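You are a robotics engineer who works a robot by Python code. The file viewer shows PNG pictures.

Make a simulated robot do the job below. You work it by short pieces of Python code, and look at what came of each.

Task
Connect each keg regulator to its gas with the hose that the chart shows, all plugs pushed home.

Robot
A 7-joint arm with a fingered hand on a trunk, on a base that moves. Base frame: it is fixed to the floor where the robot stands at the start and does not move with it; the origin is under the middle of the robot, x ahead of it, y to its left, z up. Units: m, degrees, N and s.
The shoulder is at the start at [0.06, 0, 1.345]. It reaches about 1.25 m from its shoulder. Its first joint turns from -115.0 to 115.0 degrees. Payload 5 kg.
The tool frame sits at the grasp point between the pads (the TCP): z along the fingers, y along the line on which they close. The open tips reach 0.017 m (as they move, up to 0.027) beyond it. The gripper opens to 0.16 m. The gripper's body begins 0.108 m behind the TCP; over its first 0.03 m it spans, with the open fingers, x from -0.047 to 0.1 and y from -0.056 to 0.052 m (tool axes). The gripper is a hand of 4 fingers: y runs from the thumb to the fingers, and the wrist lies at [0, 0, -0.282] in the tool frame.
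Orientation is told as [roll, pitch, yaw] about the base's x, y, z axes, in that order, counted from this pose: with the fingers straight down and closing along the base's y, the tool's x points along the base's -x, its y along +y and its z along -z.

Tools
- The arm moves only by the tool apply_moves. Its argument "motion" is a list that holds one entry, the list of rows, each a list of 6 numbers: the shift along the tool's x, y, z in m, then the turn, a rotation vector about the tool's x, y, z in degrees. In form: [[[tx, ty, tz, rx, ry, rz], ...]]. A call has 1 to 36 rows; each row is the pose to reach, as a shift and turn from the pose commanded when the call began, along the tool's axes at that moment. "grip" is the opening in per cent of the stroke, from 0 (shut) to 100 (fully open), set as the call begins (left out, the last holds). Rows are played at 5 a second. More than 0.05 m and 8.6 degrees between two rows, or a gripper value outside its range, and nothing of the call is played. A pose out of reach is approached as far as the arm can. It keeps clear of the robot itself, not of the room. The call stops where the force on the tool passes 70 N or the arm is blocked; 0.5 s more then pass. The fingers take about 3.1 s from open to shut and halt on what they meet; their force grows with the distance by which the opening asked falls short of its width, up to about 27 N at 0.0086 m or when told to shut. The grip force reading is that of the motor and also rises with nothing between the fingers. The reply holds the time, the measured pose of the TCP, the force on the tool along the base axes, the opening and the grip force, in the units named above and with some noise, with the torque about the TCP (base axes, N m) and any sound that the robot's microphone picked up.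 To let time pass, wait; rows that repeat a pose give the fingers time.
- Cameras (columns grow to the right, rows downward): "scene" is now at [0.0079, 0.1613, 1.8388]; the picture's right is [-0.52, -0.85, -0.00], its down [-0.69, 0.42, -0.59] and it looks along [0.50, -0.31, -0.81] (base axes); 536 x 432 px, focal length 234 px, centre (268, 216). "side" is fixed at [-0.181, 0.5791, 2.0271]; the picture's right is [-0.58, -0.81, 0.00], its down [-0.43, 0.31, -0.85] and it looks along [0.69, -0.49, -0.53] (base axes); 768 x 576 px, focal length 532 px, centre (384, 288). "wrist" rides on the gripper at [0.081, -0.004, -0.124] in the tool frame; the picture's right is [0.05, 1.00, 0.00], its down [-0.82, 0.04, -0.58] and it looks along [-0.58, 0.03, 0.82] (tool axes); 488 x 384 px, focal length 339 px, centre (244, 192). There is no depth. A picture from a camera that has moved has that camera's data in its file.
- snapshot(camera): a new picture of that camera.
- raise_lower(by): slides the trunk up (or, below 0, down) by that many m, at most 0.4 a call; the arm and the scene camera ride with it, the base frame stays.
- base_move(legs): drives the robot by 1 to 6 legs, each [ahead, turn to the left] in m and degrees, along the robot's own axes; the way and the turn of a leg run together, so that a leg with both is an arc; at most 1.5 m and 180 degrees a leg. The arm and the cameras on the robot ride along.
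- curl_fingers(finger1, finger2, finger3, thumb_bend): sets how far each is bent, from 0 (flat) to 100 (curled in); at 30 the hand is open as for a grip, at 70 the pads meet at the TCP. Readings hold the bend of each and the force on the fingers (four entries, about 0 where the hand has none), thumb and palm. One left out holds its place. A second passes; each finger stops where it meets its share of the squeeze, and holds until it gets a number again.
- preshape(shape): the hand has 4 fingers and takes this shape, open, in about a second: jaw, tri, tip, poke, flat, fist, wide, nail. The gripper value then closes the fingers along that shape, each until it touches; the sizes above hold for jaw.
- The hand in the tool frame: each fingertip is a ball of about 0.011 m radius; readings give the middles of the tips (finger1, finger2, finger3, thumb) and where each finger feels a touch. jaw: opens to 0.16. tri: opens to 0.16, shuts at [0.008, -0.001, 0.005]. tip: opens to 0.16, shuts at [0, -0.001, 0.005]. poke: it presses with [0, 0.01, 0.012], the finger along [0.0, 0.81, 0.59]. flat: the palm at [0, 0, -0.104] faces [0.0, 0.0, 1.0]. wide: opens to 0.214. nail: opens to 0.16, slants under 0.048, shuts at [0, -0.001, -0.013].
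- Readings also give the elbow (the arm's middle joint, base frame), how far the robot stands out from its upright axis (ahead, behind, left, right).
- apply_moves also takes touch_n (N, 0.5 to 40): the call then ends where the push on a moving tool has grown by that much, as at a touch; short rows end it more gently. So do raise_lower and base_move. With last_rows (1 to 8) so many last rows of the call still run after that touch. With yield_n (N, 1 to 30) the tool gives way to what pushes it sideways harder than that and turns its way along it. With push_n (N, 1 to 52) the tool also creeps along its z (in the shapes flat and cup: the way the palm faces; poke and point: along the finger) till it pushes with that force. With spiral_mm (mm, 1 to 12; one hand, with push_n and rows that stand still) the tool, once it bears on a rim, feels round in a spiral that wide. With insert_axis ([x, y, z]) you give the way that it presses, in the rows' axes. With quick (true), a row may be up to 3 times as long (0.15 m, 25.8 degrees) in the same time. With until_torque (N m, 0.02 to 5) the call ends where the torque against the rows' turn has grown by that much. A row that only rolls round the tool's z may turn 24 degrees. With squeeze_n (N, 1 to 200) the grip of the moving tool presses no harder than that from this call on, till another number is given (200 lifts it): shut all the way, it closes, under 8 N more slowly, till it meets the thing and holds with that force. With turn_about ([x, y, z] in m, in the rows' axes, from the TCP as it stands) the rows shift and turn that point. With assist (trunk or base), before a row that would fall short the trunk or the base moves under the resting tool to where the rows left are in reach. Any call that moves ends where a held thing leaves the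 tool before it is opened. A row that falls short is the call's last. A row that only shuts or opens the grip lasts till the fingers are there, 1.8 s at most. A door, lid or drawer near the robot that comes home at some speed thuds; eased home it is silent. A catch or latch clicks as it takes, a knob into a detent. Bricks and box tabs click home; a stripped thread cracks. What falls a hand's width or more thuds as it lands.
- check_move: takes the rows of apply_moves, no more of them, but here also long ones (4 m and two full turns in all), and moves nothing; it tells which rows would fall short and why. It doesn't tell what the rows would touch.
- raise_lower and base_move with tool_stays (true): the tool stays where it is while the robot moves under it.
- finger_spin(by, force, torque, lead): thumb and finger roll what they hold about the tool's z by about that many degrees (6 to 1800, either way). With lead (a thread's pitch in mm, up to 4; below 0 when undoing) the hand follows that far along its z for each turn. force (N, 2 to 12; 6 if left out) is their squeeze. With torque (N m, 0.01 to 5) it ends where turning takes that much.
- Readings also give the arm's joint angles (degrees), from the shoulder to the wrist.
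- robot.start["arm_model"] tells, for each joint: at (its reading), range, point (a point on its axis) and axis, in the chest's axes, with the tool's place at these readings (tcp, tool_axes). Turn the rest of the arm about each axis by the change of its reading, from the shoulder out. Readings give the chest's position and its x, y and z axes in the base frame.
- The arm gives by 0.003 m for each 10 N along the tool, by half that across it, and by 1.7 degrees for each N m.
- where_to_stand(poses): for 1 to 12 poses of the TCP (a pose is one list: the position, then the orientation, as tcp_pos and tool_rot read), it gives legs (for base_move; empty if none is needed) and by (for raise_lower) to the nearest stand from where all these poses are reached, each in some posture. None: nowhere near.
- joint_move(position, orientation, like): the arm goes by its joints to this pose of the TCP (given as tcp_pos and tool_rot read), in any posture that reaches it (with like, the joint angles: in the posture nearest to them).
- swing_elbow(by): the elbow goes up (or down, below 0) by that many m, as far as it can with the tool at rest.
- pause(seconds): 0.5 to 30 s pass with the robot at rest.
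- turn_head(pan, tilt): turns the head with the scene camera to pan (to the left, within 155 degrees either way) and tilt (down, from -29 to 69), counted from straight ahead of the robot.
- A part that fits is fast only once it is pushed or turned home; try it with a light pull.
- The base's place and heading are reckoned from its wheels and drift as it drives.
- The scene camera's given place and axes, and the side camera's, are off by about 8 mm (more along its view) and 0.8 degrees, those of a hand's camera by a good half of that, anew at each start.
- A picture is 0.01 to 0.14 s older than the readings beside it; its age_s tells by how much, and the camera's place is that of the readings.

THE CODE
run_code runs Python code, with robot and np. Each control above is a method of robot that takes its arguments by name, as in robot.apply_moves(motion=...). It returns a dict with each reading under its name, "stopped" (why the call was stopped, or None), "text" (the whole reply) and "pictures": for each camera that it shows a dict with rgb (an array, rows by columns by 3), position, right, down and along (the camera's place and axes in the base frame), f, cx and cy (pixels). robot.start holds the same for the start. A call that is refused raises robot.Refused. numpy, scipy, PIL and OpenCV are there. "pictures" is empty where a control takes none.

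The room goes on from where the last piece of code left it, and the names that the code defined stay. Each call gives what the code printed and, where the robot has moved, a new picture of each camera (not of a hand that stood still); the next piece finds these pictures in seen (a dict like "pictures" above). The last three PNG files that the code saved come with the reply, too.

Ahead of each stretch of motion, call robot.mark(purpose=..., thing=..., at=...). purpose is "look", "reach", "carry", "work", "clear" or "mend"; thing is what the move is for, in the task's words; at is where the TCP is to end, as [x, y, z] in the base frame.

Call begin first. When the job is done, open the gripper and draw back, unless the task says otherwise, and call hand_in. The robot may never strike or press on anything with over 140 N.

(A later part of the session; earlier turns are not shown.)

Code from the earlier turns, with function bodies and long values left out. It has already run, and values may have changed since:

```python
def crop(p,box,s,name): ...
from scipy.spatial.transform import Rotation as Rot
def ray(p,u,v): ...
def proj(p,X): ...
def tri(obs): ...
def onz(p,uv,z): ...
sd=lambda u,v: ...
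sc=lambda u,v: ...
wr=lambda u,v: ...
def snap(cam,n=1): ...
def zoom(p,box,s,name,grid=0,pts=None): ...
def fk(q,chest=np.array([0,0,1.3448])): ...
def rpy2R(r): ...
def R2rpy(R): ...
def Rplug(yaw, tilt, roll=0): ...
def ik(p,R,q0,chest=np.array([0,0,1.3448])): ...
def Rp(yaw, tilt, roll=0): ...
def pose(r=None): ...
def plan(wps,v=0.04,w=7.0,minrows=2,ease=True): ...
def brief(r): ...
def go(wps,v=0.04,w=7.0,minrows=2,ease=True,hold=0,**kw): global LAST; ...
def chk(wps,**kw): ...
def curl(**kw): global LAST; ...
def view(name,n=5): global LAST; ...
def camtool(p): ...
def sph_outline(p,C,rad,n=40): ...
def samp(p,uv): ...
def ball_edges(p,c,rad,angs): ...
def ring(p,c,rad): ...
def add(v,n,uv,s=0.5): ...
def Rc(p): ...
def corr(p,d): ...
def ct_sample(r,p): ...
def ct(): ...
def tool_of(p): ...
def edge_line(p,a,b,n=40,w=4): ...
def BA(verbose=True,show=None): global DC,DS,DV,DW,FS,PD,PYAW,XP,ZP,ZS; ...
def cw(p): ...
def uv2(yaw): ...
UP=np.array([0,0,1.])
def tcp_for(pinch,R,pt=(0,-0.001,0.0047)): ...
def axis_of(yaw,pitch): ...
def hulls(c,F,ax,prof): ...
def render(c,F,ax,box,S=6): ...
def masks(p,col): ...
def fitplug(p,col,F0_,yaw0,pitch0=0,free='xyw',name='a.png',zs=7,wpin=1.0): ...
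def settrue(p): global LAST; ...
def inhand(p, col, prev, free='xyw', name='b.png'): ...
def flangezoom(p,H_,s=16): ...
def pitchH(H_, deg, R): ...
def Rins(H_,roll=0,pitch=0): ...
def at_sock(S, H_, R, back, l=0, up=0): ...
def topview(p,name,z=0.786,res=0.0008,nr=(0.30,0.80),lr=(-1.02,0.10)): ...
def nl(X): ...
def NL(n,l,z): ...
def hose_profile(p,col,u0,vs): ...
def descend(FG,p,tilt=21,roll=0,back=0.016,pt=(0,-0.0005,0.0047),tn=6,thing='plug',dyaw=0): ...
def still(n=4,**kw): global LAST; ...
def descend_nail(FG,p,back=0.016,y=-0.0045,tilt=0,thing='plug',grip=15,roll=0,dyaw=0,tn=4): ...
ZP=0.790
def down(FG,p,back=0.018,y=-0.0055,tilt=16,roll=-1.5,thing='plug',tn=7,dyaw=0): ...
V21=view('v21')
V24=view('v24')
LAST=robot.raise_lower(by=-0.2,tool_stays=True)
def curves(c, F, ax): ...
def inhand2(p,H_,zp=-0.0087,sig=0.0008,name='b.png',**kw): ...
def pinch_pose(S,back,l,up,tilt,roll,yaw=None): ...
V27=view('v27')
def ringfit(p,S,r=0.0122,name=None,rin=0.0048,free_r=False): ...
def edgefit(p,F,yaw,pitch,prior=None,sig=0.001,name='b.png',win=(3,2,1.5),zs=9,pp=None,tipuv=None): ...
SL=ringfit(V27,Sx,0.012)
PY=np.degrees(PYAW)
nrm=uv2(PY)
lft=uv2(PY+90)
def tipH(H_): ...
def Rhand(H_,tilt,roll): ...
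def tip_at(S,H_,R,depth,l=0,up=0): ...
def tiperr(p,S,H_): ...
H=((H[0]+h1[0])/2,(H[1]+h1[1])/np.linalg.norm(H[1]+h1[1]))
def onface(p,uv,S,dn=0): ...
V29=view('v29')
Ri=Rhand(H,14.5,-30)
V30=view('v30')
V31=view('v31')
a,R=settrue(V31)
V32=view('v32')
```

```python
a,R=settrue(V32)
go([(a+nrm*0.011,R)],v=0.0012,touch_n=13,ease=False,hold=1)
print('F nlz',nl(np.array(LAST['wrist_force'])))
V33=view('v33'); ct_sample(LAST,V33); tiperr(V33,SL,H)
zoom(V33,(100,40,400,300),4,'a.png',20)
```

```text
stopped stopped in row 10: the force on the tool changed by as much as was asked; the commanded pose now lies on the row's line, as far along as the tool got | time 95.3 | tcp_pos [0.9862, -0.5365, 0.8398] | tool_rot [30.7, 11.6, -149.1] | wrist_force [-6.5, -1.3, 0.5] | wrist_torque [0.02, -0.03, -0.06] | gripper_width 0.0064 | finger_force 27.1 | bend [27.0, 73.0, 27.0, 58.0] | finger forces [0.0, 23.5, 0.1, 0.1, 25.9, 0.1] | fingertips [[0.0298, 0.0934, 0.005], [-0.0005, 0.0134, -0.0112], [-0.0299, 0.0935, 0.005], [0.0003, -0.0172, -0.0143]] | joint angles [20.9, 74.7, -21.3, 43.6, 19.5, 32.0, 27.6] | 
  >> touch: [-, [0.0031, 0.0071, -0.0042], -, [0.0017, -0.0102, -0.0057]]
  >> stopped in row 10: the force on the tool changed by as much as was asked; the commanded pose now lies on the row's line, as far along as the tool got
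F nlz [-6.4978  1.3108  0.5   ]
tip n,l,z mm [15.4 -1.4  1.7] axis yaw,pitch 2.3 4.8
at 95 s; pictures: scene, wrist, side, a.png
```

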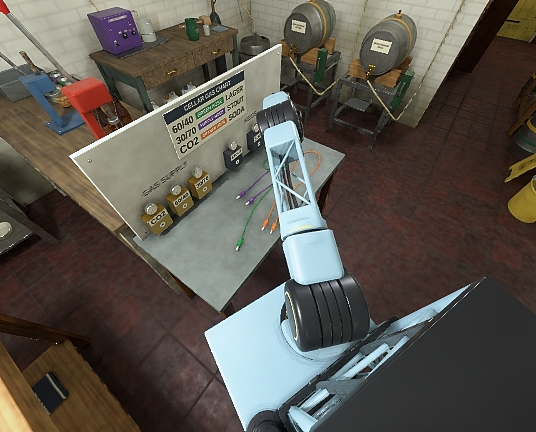

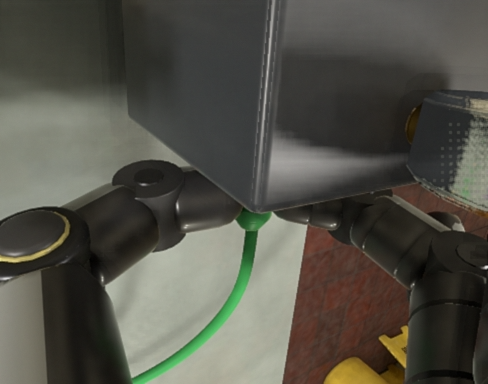

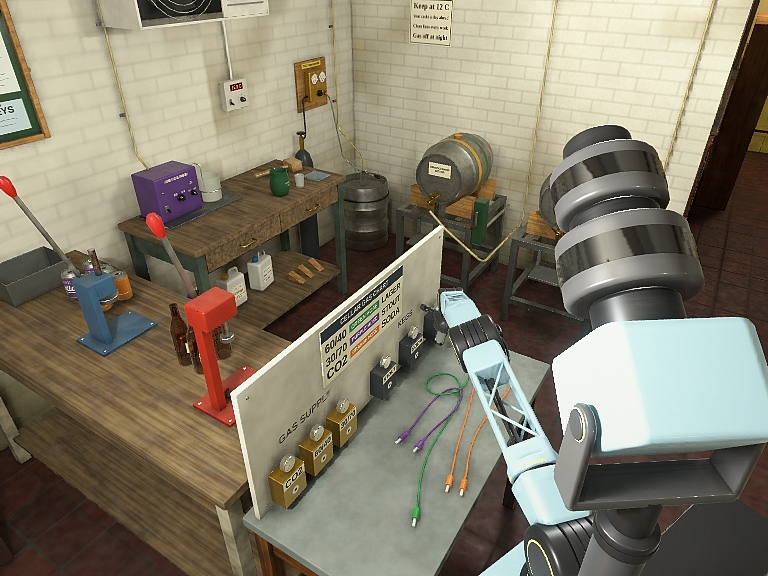

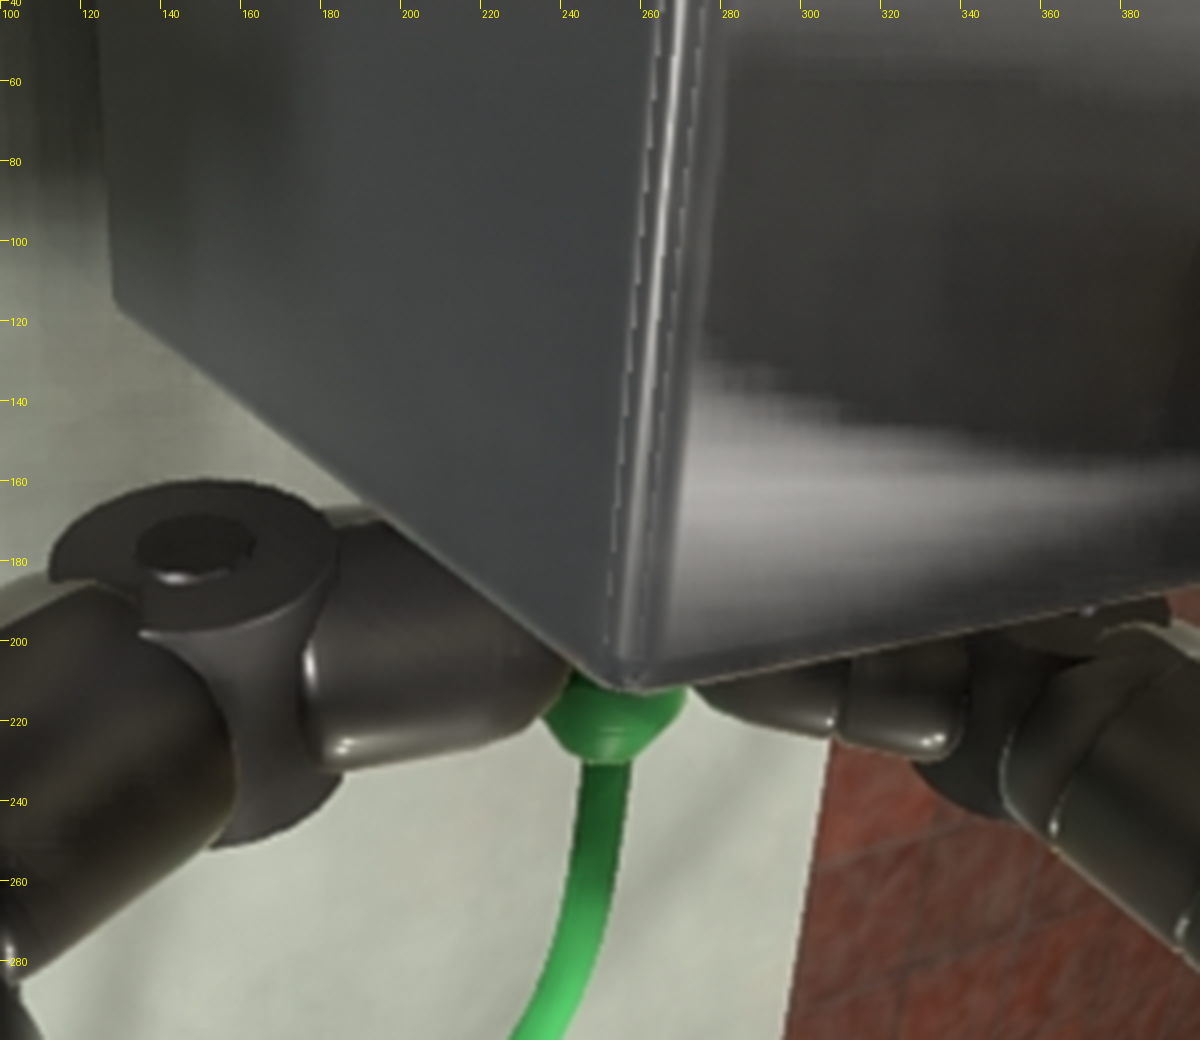

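```python
a,R=settrue(V33)
AXL=SL+lft*(-0.0015)+UP*0.0007
PIN=np.array([0,-0.0012,-0.0130])
Rr=Rot.from_rotvec(nrm*np.radians(-30)).as_matrix()@Rp(PY,26)
T=AXL+nrm*(-0.005-0.0175)-Rr@PIN
robot.mark(purpose='work',thing='green plug into LAGER',at=[float(x) for x in T])
go([(a-nrm*0.0015,R)],minrows=4,ease=False,grip=15)
go([(T,Rr)],v=0.003,w=2.5,ease=False,touch_n=4)
V34=view('v34'); ct_sample(LAST,V34); a,R=tool_of(V34); print(nl(a+R@PIN-AXL))
zoom(V34,(100,40,400,300),4,'a.png',20)
```

```text
stopped None | time 98.0 | tcp_pos [0.9855, -0.5366, 0.838] | tool_rot [30.7, 11.6, -149.0] | wrist_force [0.6, 0.2, -0.4] | wrist_torque [0.0, 0.02, -0.02] | gripper_width 0.0247 | finger_force 0.1 | bend [1.0, 69.0, 1.0, 54.0] | finger forces [0.1, 0.1, 0.0, 0.1, 0.1, 0.1] | fingertips [[0.0298, 0.1248, -0.0157], [0.0004, 0.023, -0.0116], [-0.0292, 0.1252, -0.0154], [0.0, -0.0253, -0.0138]] | joint angles [20.9, 74.7, -21.2, 43.9, 19.5, 31.8, 27.4] | 
stopped None | time 99.5 | tcp_pos [0.9918, -0.5342, 0.8368] | tool_rot [32.8, 22.4, -143.2] | wrist_force [-0.2, -0.2, -0.9] | wrist_torque [-0.03, 0.02, -0.01] | gripper_width 0.0247 | finger_force 0.1 | bend [1.0, 69.0, 1.0, 54.0] | finger forces [0.0, 0.1, 0.1, 0.0, 0.0, 0.1] | fingertips [[0.0298, 0.1248, -0.0157], [0.0004, 0.023, -0.0116], [-0.0292, 0.1252, -0.0154], [0.0, -0.0253, -0.0138]] | joint angles [29.6, 71.0, -4.0, 51.6, 24.1, 20.0, 10.4] | 
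[-0.0213  0.0011  0.0015]
at 99 s; pictures: scene, wrist, side, a.png
```

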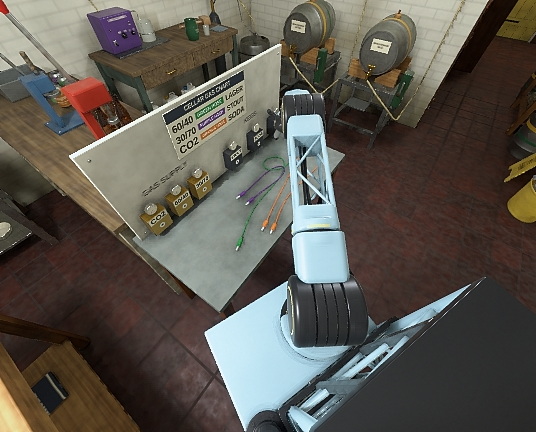

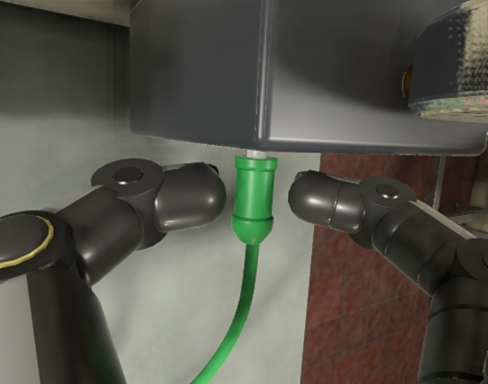

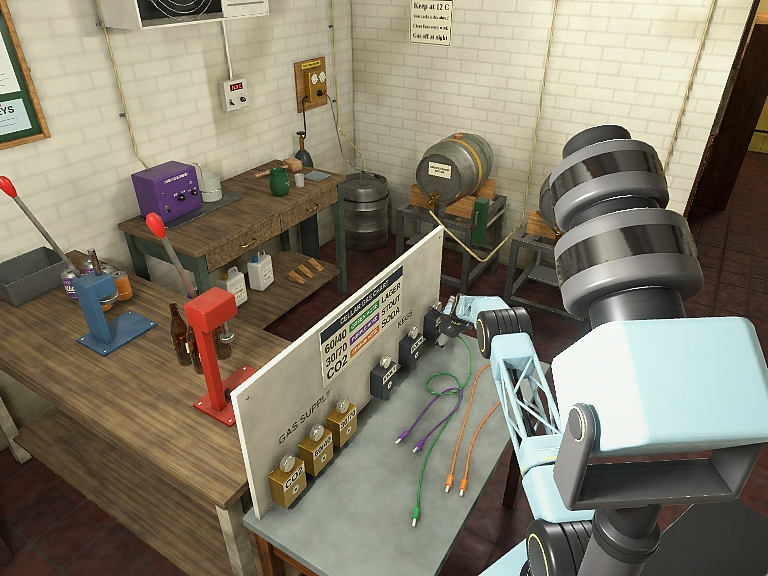

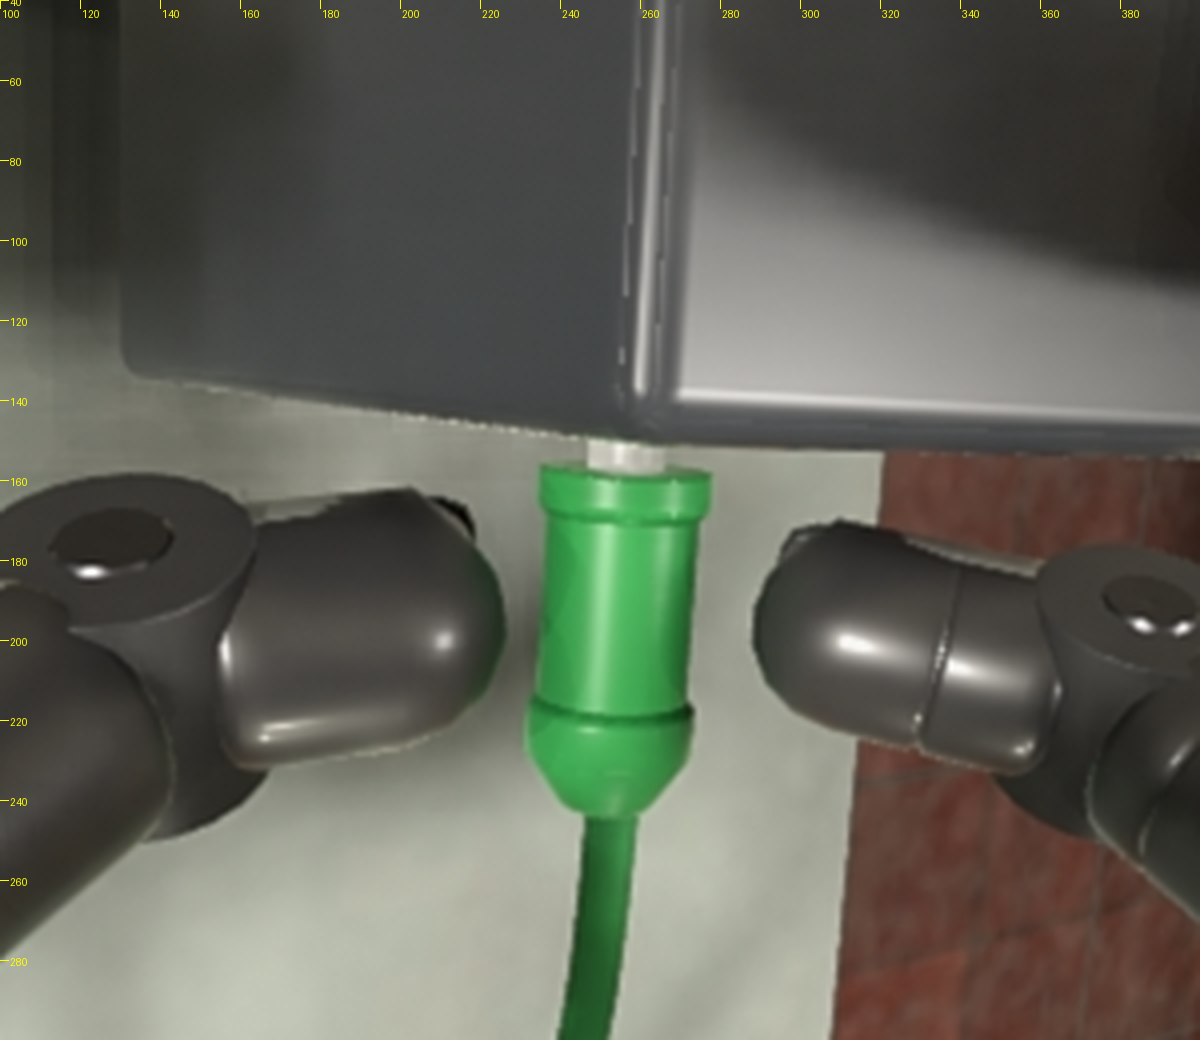

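```python
c=cw(V34); a,R=tool_of(V34)
def width_at(p,uv,half=30,dirn=(1,0.04)):
    d=np.array(dirn)/np.linalg.norm(dirn); rr=np.arange(-half,half,0.1); g=samp(p,np.array(uv)+rr[:,None]*d)@np.array([.3,.59,.11])
    return rr,g
for v in (162,178,190,205,222):
    rr,g=width_at(V34,(254,v),28); d=np.abs(g[10:]-g[:-10]); r2=rr[5:-5]
    L=r2[(r2<-14)][np.argmax(d[r2<-14])]; R_=r2[(r2>12)][np.argmax(d[r2>12])]; print(v,round(254+L,1),round(254+R_,1),round(R_-L,1))
for nm,p,v in (('v24',V24,156),('v27',V27,156),('v21',V21,157)):
    rr,g=width_at(p,(254,v),30); d=np.abs(g[10:]-g[:-10]); r2=rr[5:-5]
    L=r2[(r2<-14)][np.argmax(d[r2<-14])]; R_=r2[(r2>14)][np.argmax(d[r2>14])]; print(nm,round(254+L,1),round(254+R_,1),round(R_-L,1))
F,y,pt=fitplug(V34,'g',AXL-nrm*0.005,PY,1,free='xyzwp',name='b.png',wpin=0); print(nl(F-SL),y-PY,pt, R.T@(F-0.0165*axis_of(y,pt)-a))
for dz in (0,-.003,-.006):
    X=AXL-nrm*0.007+R@np.array([0,0,-dz]); print(dz,proj(c,X),2*0.009*c['f']/((X-c['position'])@c['along']))
```

```text
162 235.0 278.0 43.0
178 236.0 274.0 38.0
190 226.5 274.0 47.5
205 234.1 272.0 37.9
222 231.0 273.0 42.0
v24 234.9 279.0 44.1
v27 235.0 279.0 44.0
v21 227.0 272.0 45.0
[-0.0057 -0.0009  0.0014] -2.396397293508862 -2.6955073490545898 [-0.0007 -0.0014 -0.0135]
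0 [256.4018 160.808 ] 43.944053991148394
-0.003 [256.234  157.0836] 43.193815678591804
-0.006 [256.0719 153.4843] 42.468764364044
at 99 s; pictures: b.png
```

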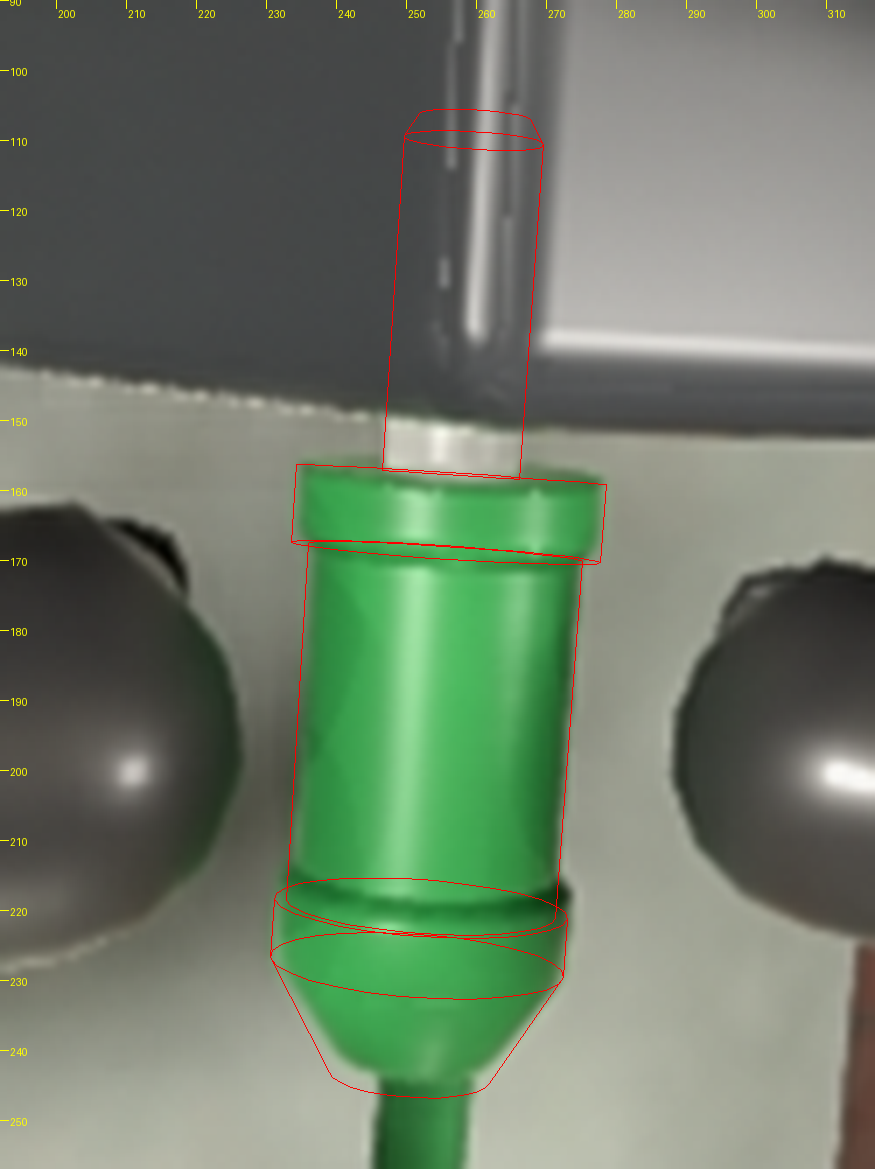

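```python
a,R=settrue(V34)
dn=-(UP*np.cos(np.radians(30))+lft*0.5)
go([(a+dn*0.0045-nrm*0.001,R)],minrows=3,ease=False)
still(6,grip=0)
print('F nlz',nl(np.array(LAST['wrist_force'])))
V35=view('v35'); a,R=tool_of(V35); print(nl(a+R@PIN-SL))
zoom(V35,(100,40,400,300),4,'a.png',20)
```

```text
stopped None | time 100.3 | tcp_pos [0.9916, -0.5367, 0.8323] | tool_rot [32.8, 22.4, -143.3] | wrist_force [0.1, 0.4, -0.4] | wrist_torque [0.0, -0.05, 0.03] | gripper_width 0.0247 | finger_force 0.1 | bend [1.0, 69.0, 1.0, 54.0] | finger forces [0.0, 0.1, 0.1, 0.1, 0.0, 0.1] | fingertips [[0.0298, 0.1248, -0.0157], [0.0004, 0.023, -0.0116], [-0.0292, 0.1252, -0.0154], [0.0, -0.0253, -0.0138]] | joint angles [29.8, 71.5, -3.8, 51.1, 24.1, 20.1, 10.3] | 
stopped None | time 102.5 | tcp_pos [0.9903, -0.5373, 0.8315] | tool_rot [32.7, 22.4, -143.4] | wrist_force [2.4, 0.8, -0.5] | wrist_torque [-0.01, 0.03, -0.07] | gripper_width 0.0117 | finger_force 27.2 | bend [15.0, 73.0, 23.0, 57.0] | finger forces [0.0, 22.3, 0.1, 0.0, 22.6, 0.1] | fingertips [[0.0302, 0.1084, -0.0009], [0.0, 0.0146, -0.0122], [-0.0303, 0.0986, 0.0033], [0.0, -0.0189, -0.0159]] | joint angles [29.8, 71.6, -4.0, 50.9, 24.1, 20.2, 10.4] | 
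  >> mean force: [1.46, 0.61, 0.15]
  >> touch: [-, [-0.0001, 0.0077, -0.0133], -, [0.0001, -0.01, -0.0154]]
F nlz [ 2.5228 -0.1888 -0.5   ]
[-0.0227 -0.0027 -0.0031]
at 103 s; pictures: scene, wrist, side, a.png
```

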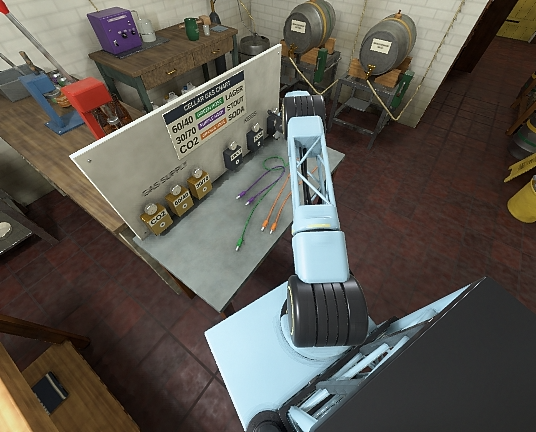

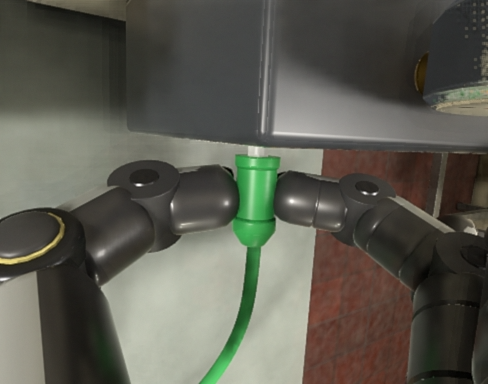

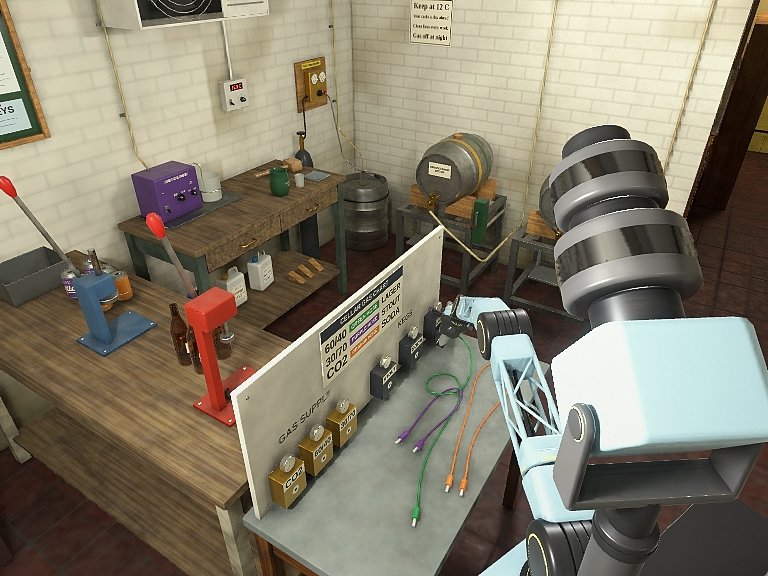

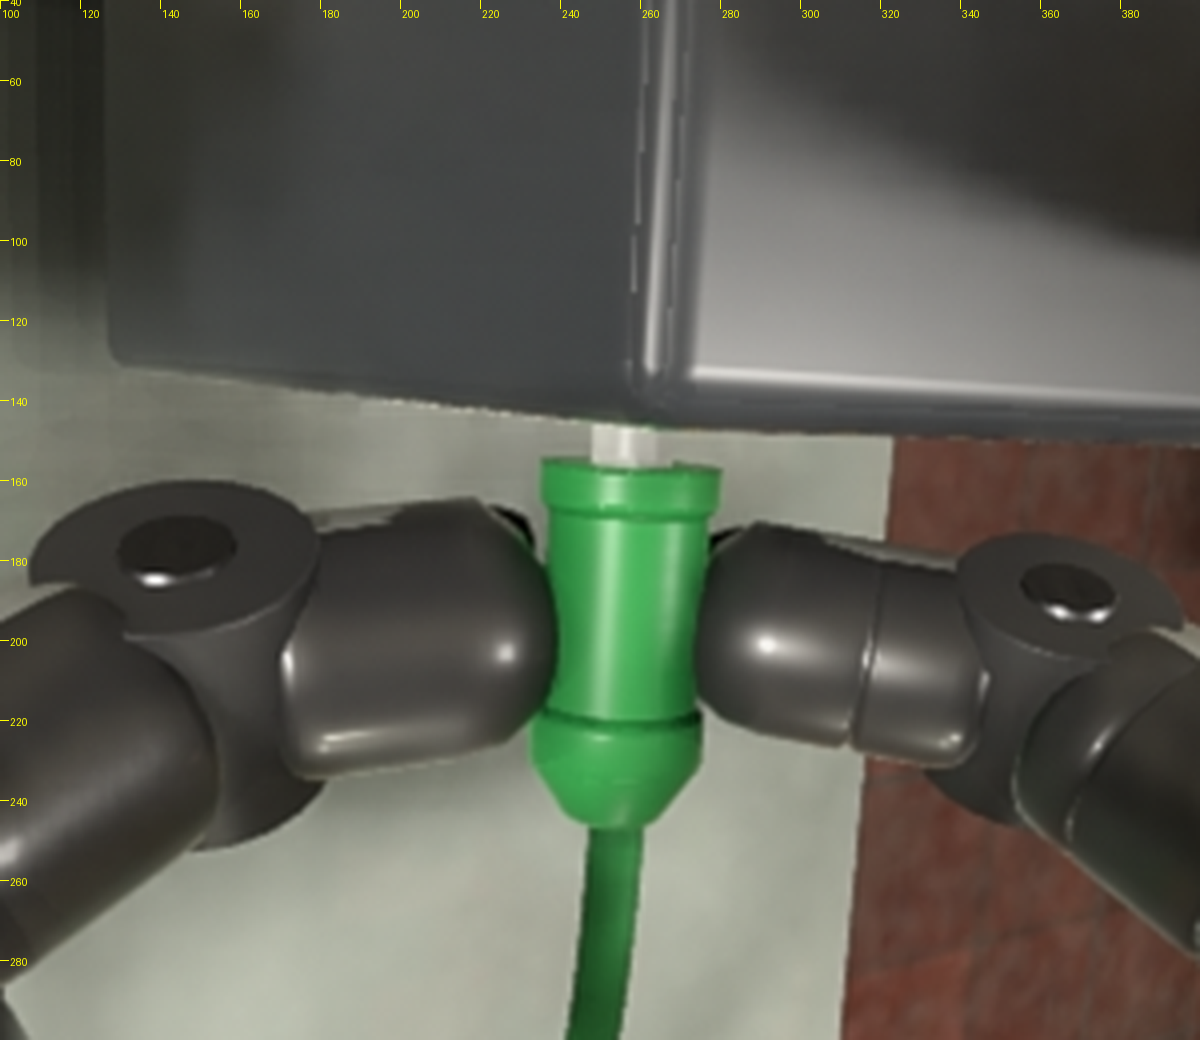

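```python
a,R=settrue(V35)
go([(a+nrm*0.016,R)],v=0.0012,touch_n=28,ease=False,hold=1)
print('F nlz',nl(np.array(LAST['wrist_force'])))
V36=view('v36'); a,R=tool_of(V36); print(nl(a+R@PIN-SL))
zoom(V36,(100,40,400,300),4,'a.png',20)
```

```text
stopped None | time 105.7 | tcp_pos [0.9975, -0.5343, 0.8316] | tool_rot [32.9, 22.5, -143.3] | wrist_force [-16.9, -2.9, 0.0] | wrist_torque [0.02, -0.21, 0.08] | gripper_width 0.0128 | finger_force 26.4 | bend [15.0, 73.0, 27.0, 57.0] | finger forces [0.1, 23.7, 0.1, 0.1, 29.2, 0.1] | fingertips [[0.0302, 0.1084, -0.0009], [0.0, 0.0146, -0.0122], [-0.03, 0.0948, 0.0047], [0.0, -0.0183, -0.0161]] | joint angles [29.2, 72.6, -4.6, 49.1, 24.0, 21.0, 11.4] | 
  >> touch: [-, [0.0006, 0.0079, -0.0129], -, [0.0007, -0.0103, -0.0155]]
  >> heard: snap
F nlz [-16.709    3.8508   0.    ]
[-0.0162 -0.0028 -0.0044]
at 106 s; pictures: scene, wrist, side, a.png
```

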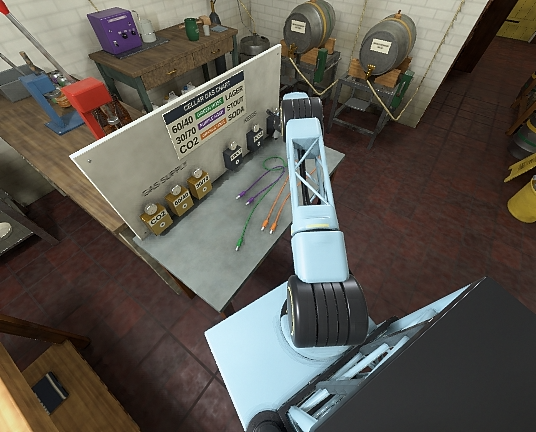

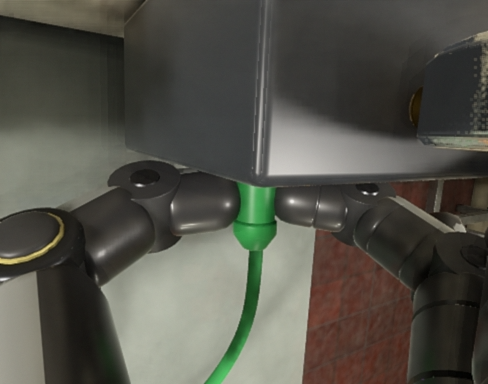

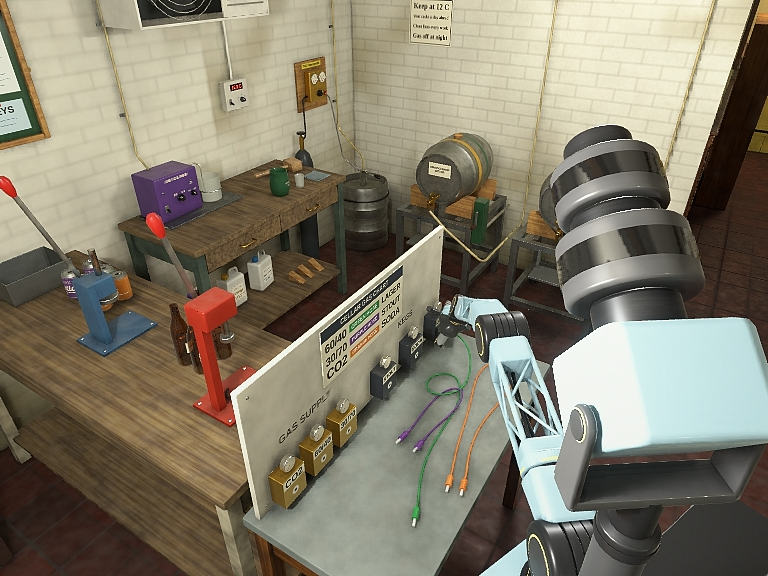

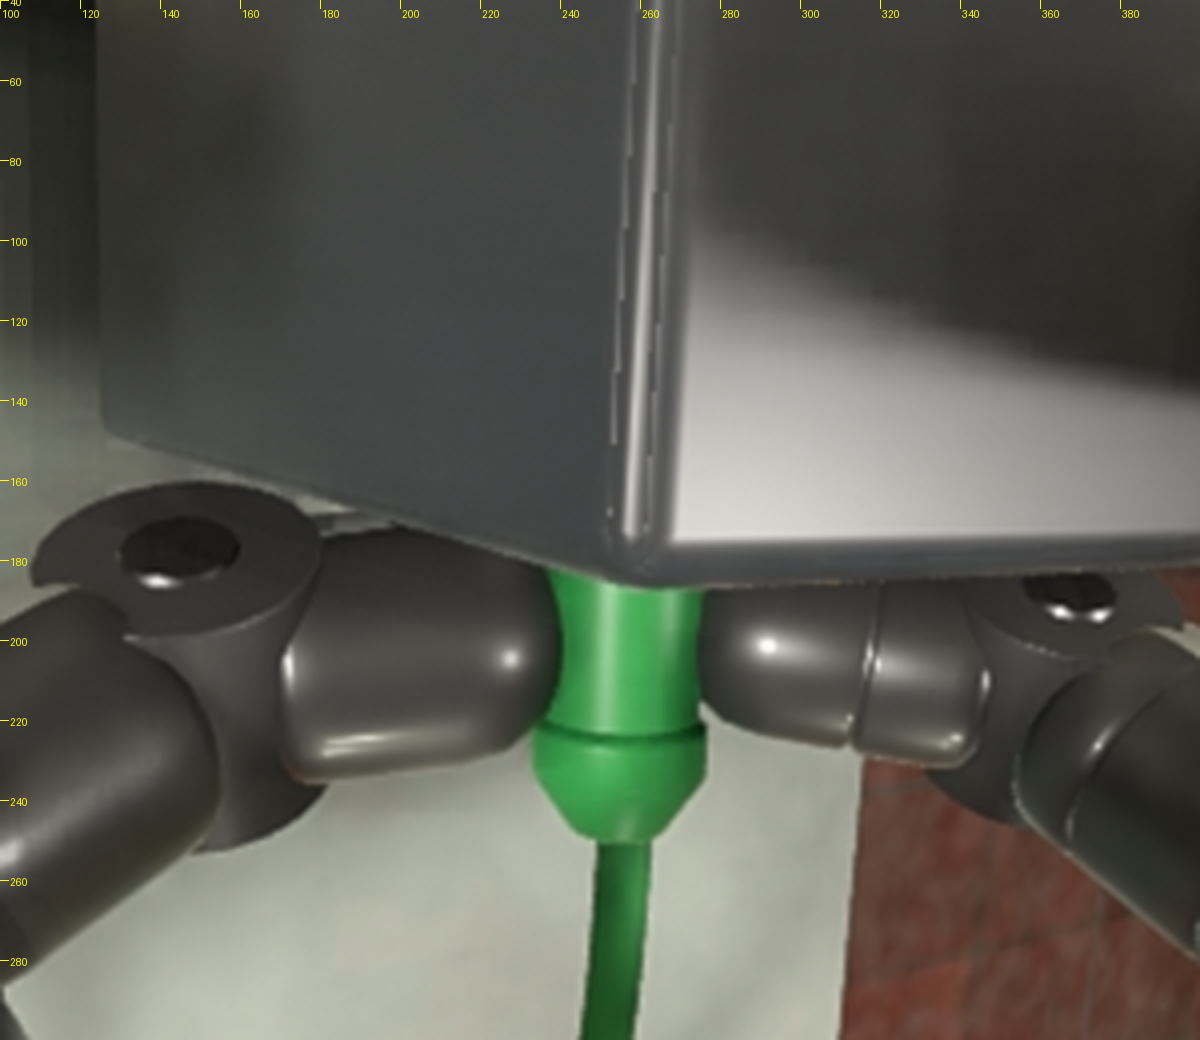

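```python
a,R=settrue(V36)
go([(a-nrm*0.0105,R)],v=0.002,ease=False,hold=3)
print('F nlz',nl(np.array(LAST['wrist_force'])))
V37=view('v37'); a,R=tool_of(V37); print(nl(a+R@PIN-SL))
```

```text
stopped None | time 107.6 | tcp_pos [0.996, -0.5358, 0.8314] | tool_rot [32.9, 22.3, -143.4] | wrist_force [1.5, 1.4, -0.8] | wrist_torque [0.01, -0.02, -0.08] | gripper_width 0.0111 | finger_force 27.1 | bend [15.0, 73.0, 27.0, 57.0] | finger forces [0.1, 22.6, 0.0, 0.0, 23.9, 0.0] | fingertips [[0.0302, 0.1084, -0.0009], [0.0002, 0.0151, -0.0125], [-0.03, 0.0948, 0.0047], [-0.0004, -0.019, -0.0149]] | joint angles [29.3, 72.1, -4.4, 49.8, 24.0, 20.7, 11.2] | 
  >> mean force: [2.49, 1.27, -0.08]
  >> touch: [-, [-0.0002, 0.0082, -0.0121], -, [-0.0003, -0.0084, -0.0149]]
F nlz [ 1.9243  0.7122 -0.8   ]
[-0.0164 -0.0038 -0.003 ]
at 108 s; pictures: scene, wrist, side
```

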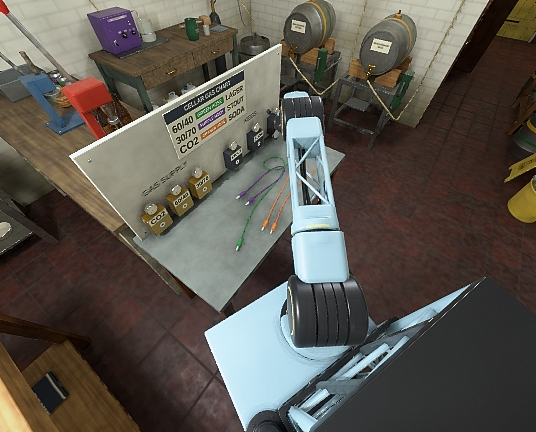

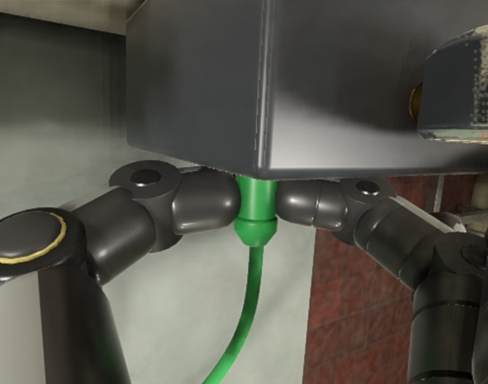

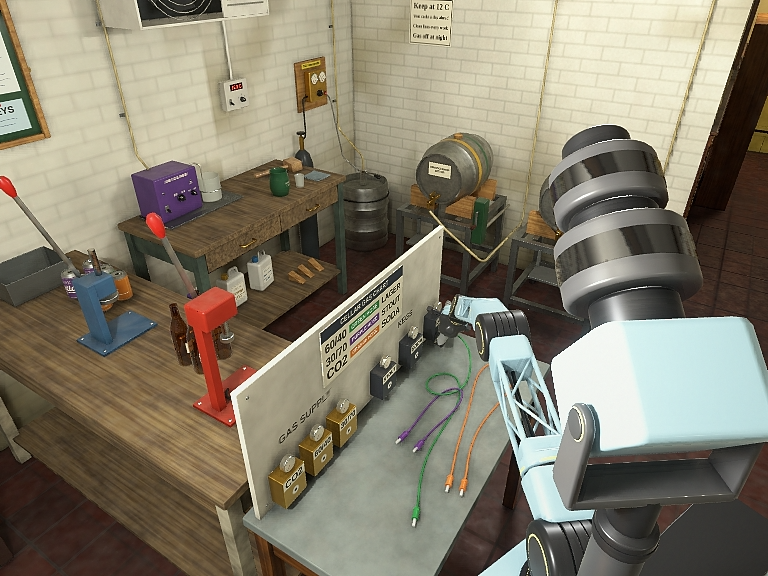

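```python
a,R=settrue(V37)
robot.mark(purpose='clear',thing='green plug in LAGER',at=[float(x) for x in a-R[:,2]*0.05-nrm*0.02])
go([(a+nrm*0.001,R)],minrows=3,ease=False,grip=17)
a,R=pose()
go([(a-R[:,2]*0.03-nrm*0.004,R),(a-R[:,2]*0.06-nrm*0.025,R)],v=0.02)
V38=view('v38'); S5=snap('side',5)
zoom(V38,(140,0,400,220),4.5,'a.png',20)
topview(corr(S5,DS),'c.png')
```

```text
stopped None | time 109.7 | tcp_pos [0.9962, -0.5358, 0.8317] | tool_rot [32.9, 22.3, -143.4] | wrist_force [0.0, -0.2, 0.8] | wrist_torque [0.02, -0.02, 0.01] | gripper_width 0.027 | finger_force 0.0 | bend [2.0, 68.0, 2.0, 53.0] | finger forces [0.1, 0.0, 0.0, 0.1, 0.1, 0.1] | fingertips [[0.0298, 0.1235, -0.0129], [0.0003, 0.0244, -0.0107], [-0.0302, 0.1242, -0.0153], [0.0004, -0.0268, -0.014]] | joint angles [29.3, 72.2, -4.5, 49.7, 24.0, 20.8, 11.2] | 
stopped None | time 112.0 | tcp_pos [0.9384, -0.5299, 0.8796] | tool_rot [32.9, 22.3, -143.4] | wrist_force [-0.3, -0.8, -0.3] | wrist_torque [0.02, -0.01, 0.0] | gripper_width 0.027 | finger_force 0.0 | bend [2.0, 68.0, 2.0, 53.0] | finger forces [0.0, 0.1, 0.1, 0.1, 0.0, 0.0] | fingertips [[0.0297, 0.1217, -0.0132], [0.0003, 0.0244, -0.0107], [-0.0297, 0.1246, -0.0149], [0.0004, -0.0268, -0.014]] | joint angles [33.1, 61.6, 0.4, 65.9, 24.0, 15.2, 5.8] |
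at 112 s; pictures: scene, wrist, side, a.png, c.png
```

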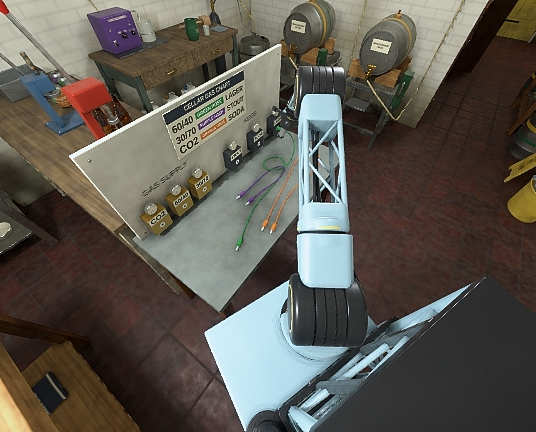

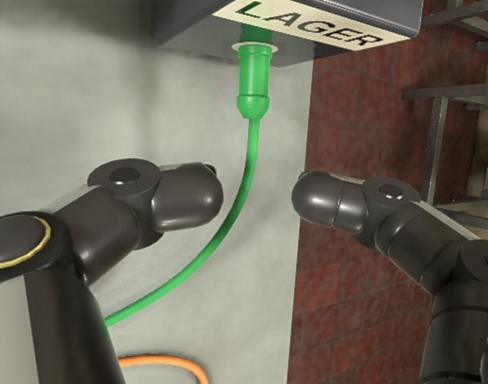

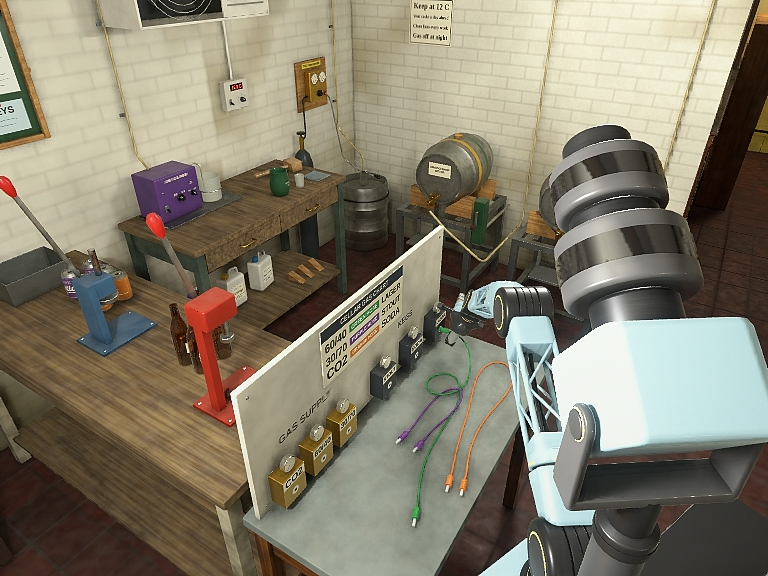

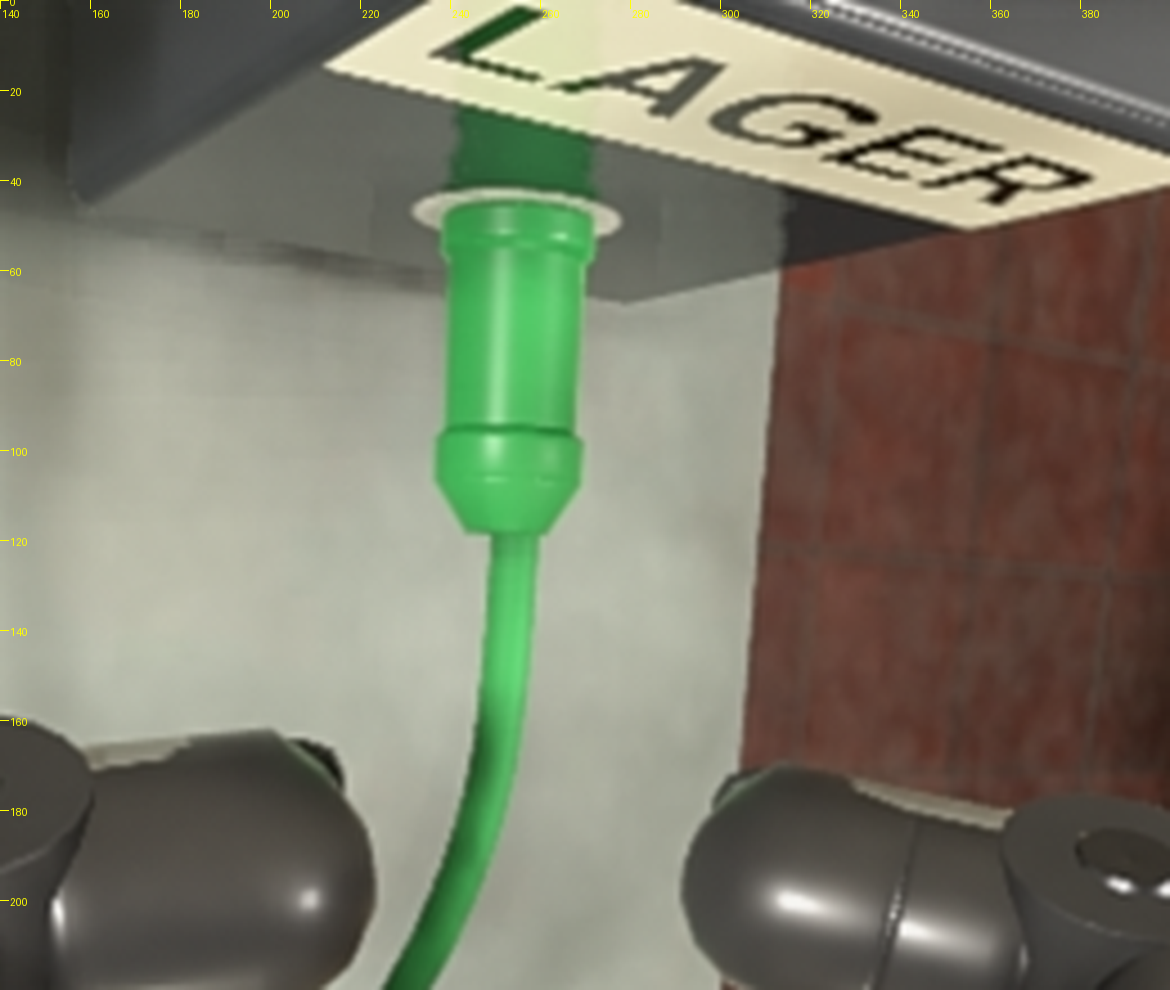

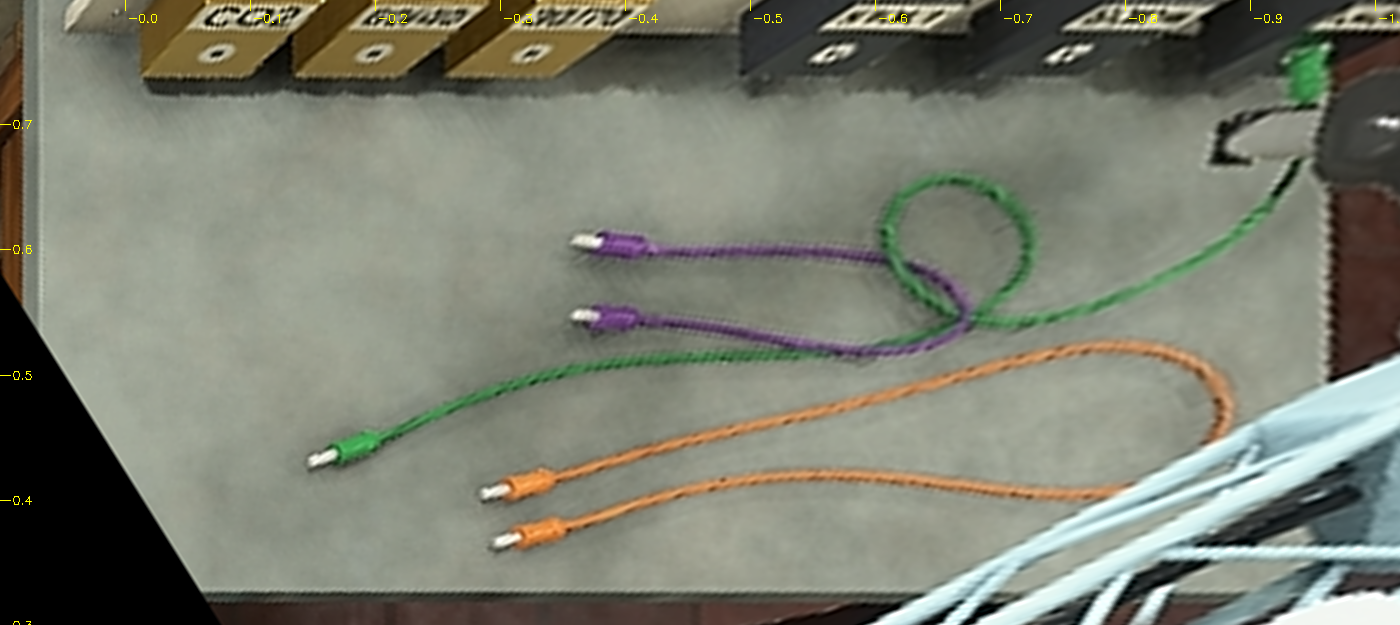

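```python
s5=corr(S5,DS)
pa=NL(0.601,-0.392,ZP); Rg=Rp(108,18,-2.5)
settrue(V38)
T=tcp_for(pa+UP*0.04,Rg,(0,-0.006,-0.0135))
wp=[(NL(0.57,-0.62,0.89),Rp(55,20,-15)),(NL(0.56,-0.42,0.86),Rp(100,18,-4)),(T,Rg)]
chk(wp)
robot.mark(purpose='reach',thing='purple hose plug',at=[float(x) for x in T])
go(wp,v=0.035,w=7,grip=16,hold=1)
V39=view('v39'); ct_sample(LAST,V39)
zoom(V39,(0,0,488,384),2.5,'a.png',20)
FG=fitplug(V39,'p',pa+uv2(108)*0.018,108,0.5,name='b.png'); print(FG,nl(FG[0]))
```

```text
every row is in reach
fingertips at the last pose, as now bent (base frame): [[0.818, -0.061, 0.846], [0.734, -0.118, 0.83], [0.84, -0.115, 0.829], [0.687, -0.134, 0.831]]
stopped None | time 116.8 | tcp_pos [0.7126, -0.1234, 0.8196] | tool_rot [2.6, 17.8, -70.9] | wrist_force [0.1, -0.6, 0.5] | wrist_torque [-0.03, 0.05, -0.02] | gripper_width 0.026 | finger_force 0.1 | bend [2.0, 69.0, 2.0, 54.0] | finger forces [0.0, 0.0, 0.1, 0.1, 0.0, 0.0] | fingertips [[0.0297, 0.1217, -0.0132], [0.0005, 0.0233, -0.0118], [-0.0297, 0.1246, -0.0149], [0.0004, -0.0268, -0.014]] | joint angles [33.4, 51.1, 22.4, 96.9, -2.0, 43.1, -34.6] | 
(array([ 0.7005, -0.1124,  0.7917]), np.float64(106.72960195396418), np.float64(0.5)) [ 0.6028 -0.3741  0.7917]
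at 117 s; pictures: scene, wrist, side, a.png, b.png
```

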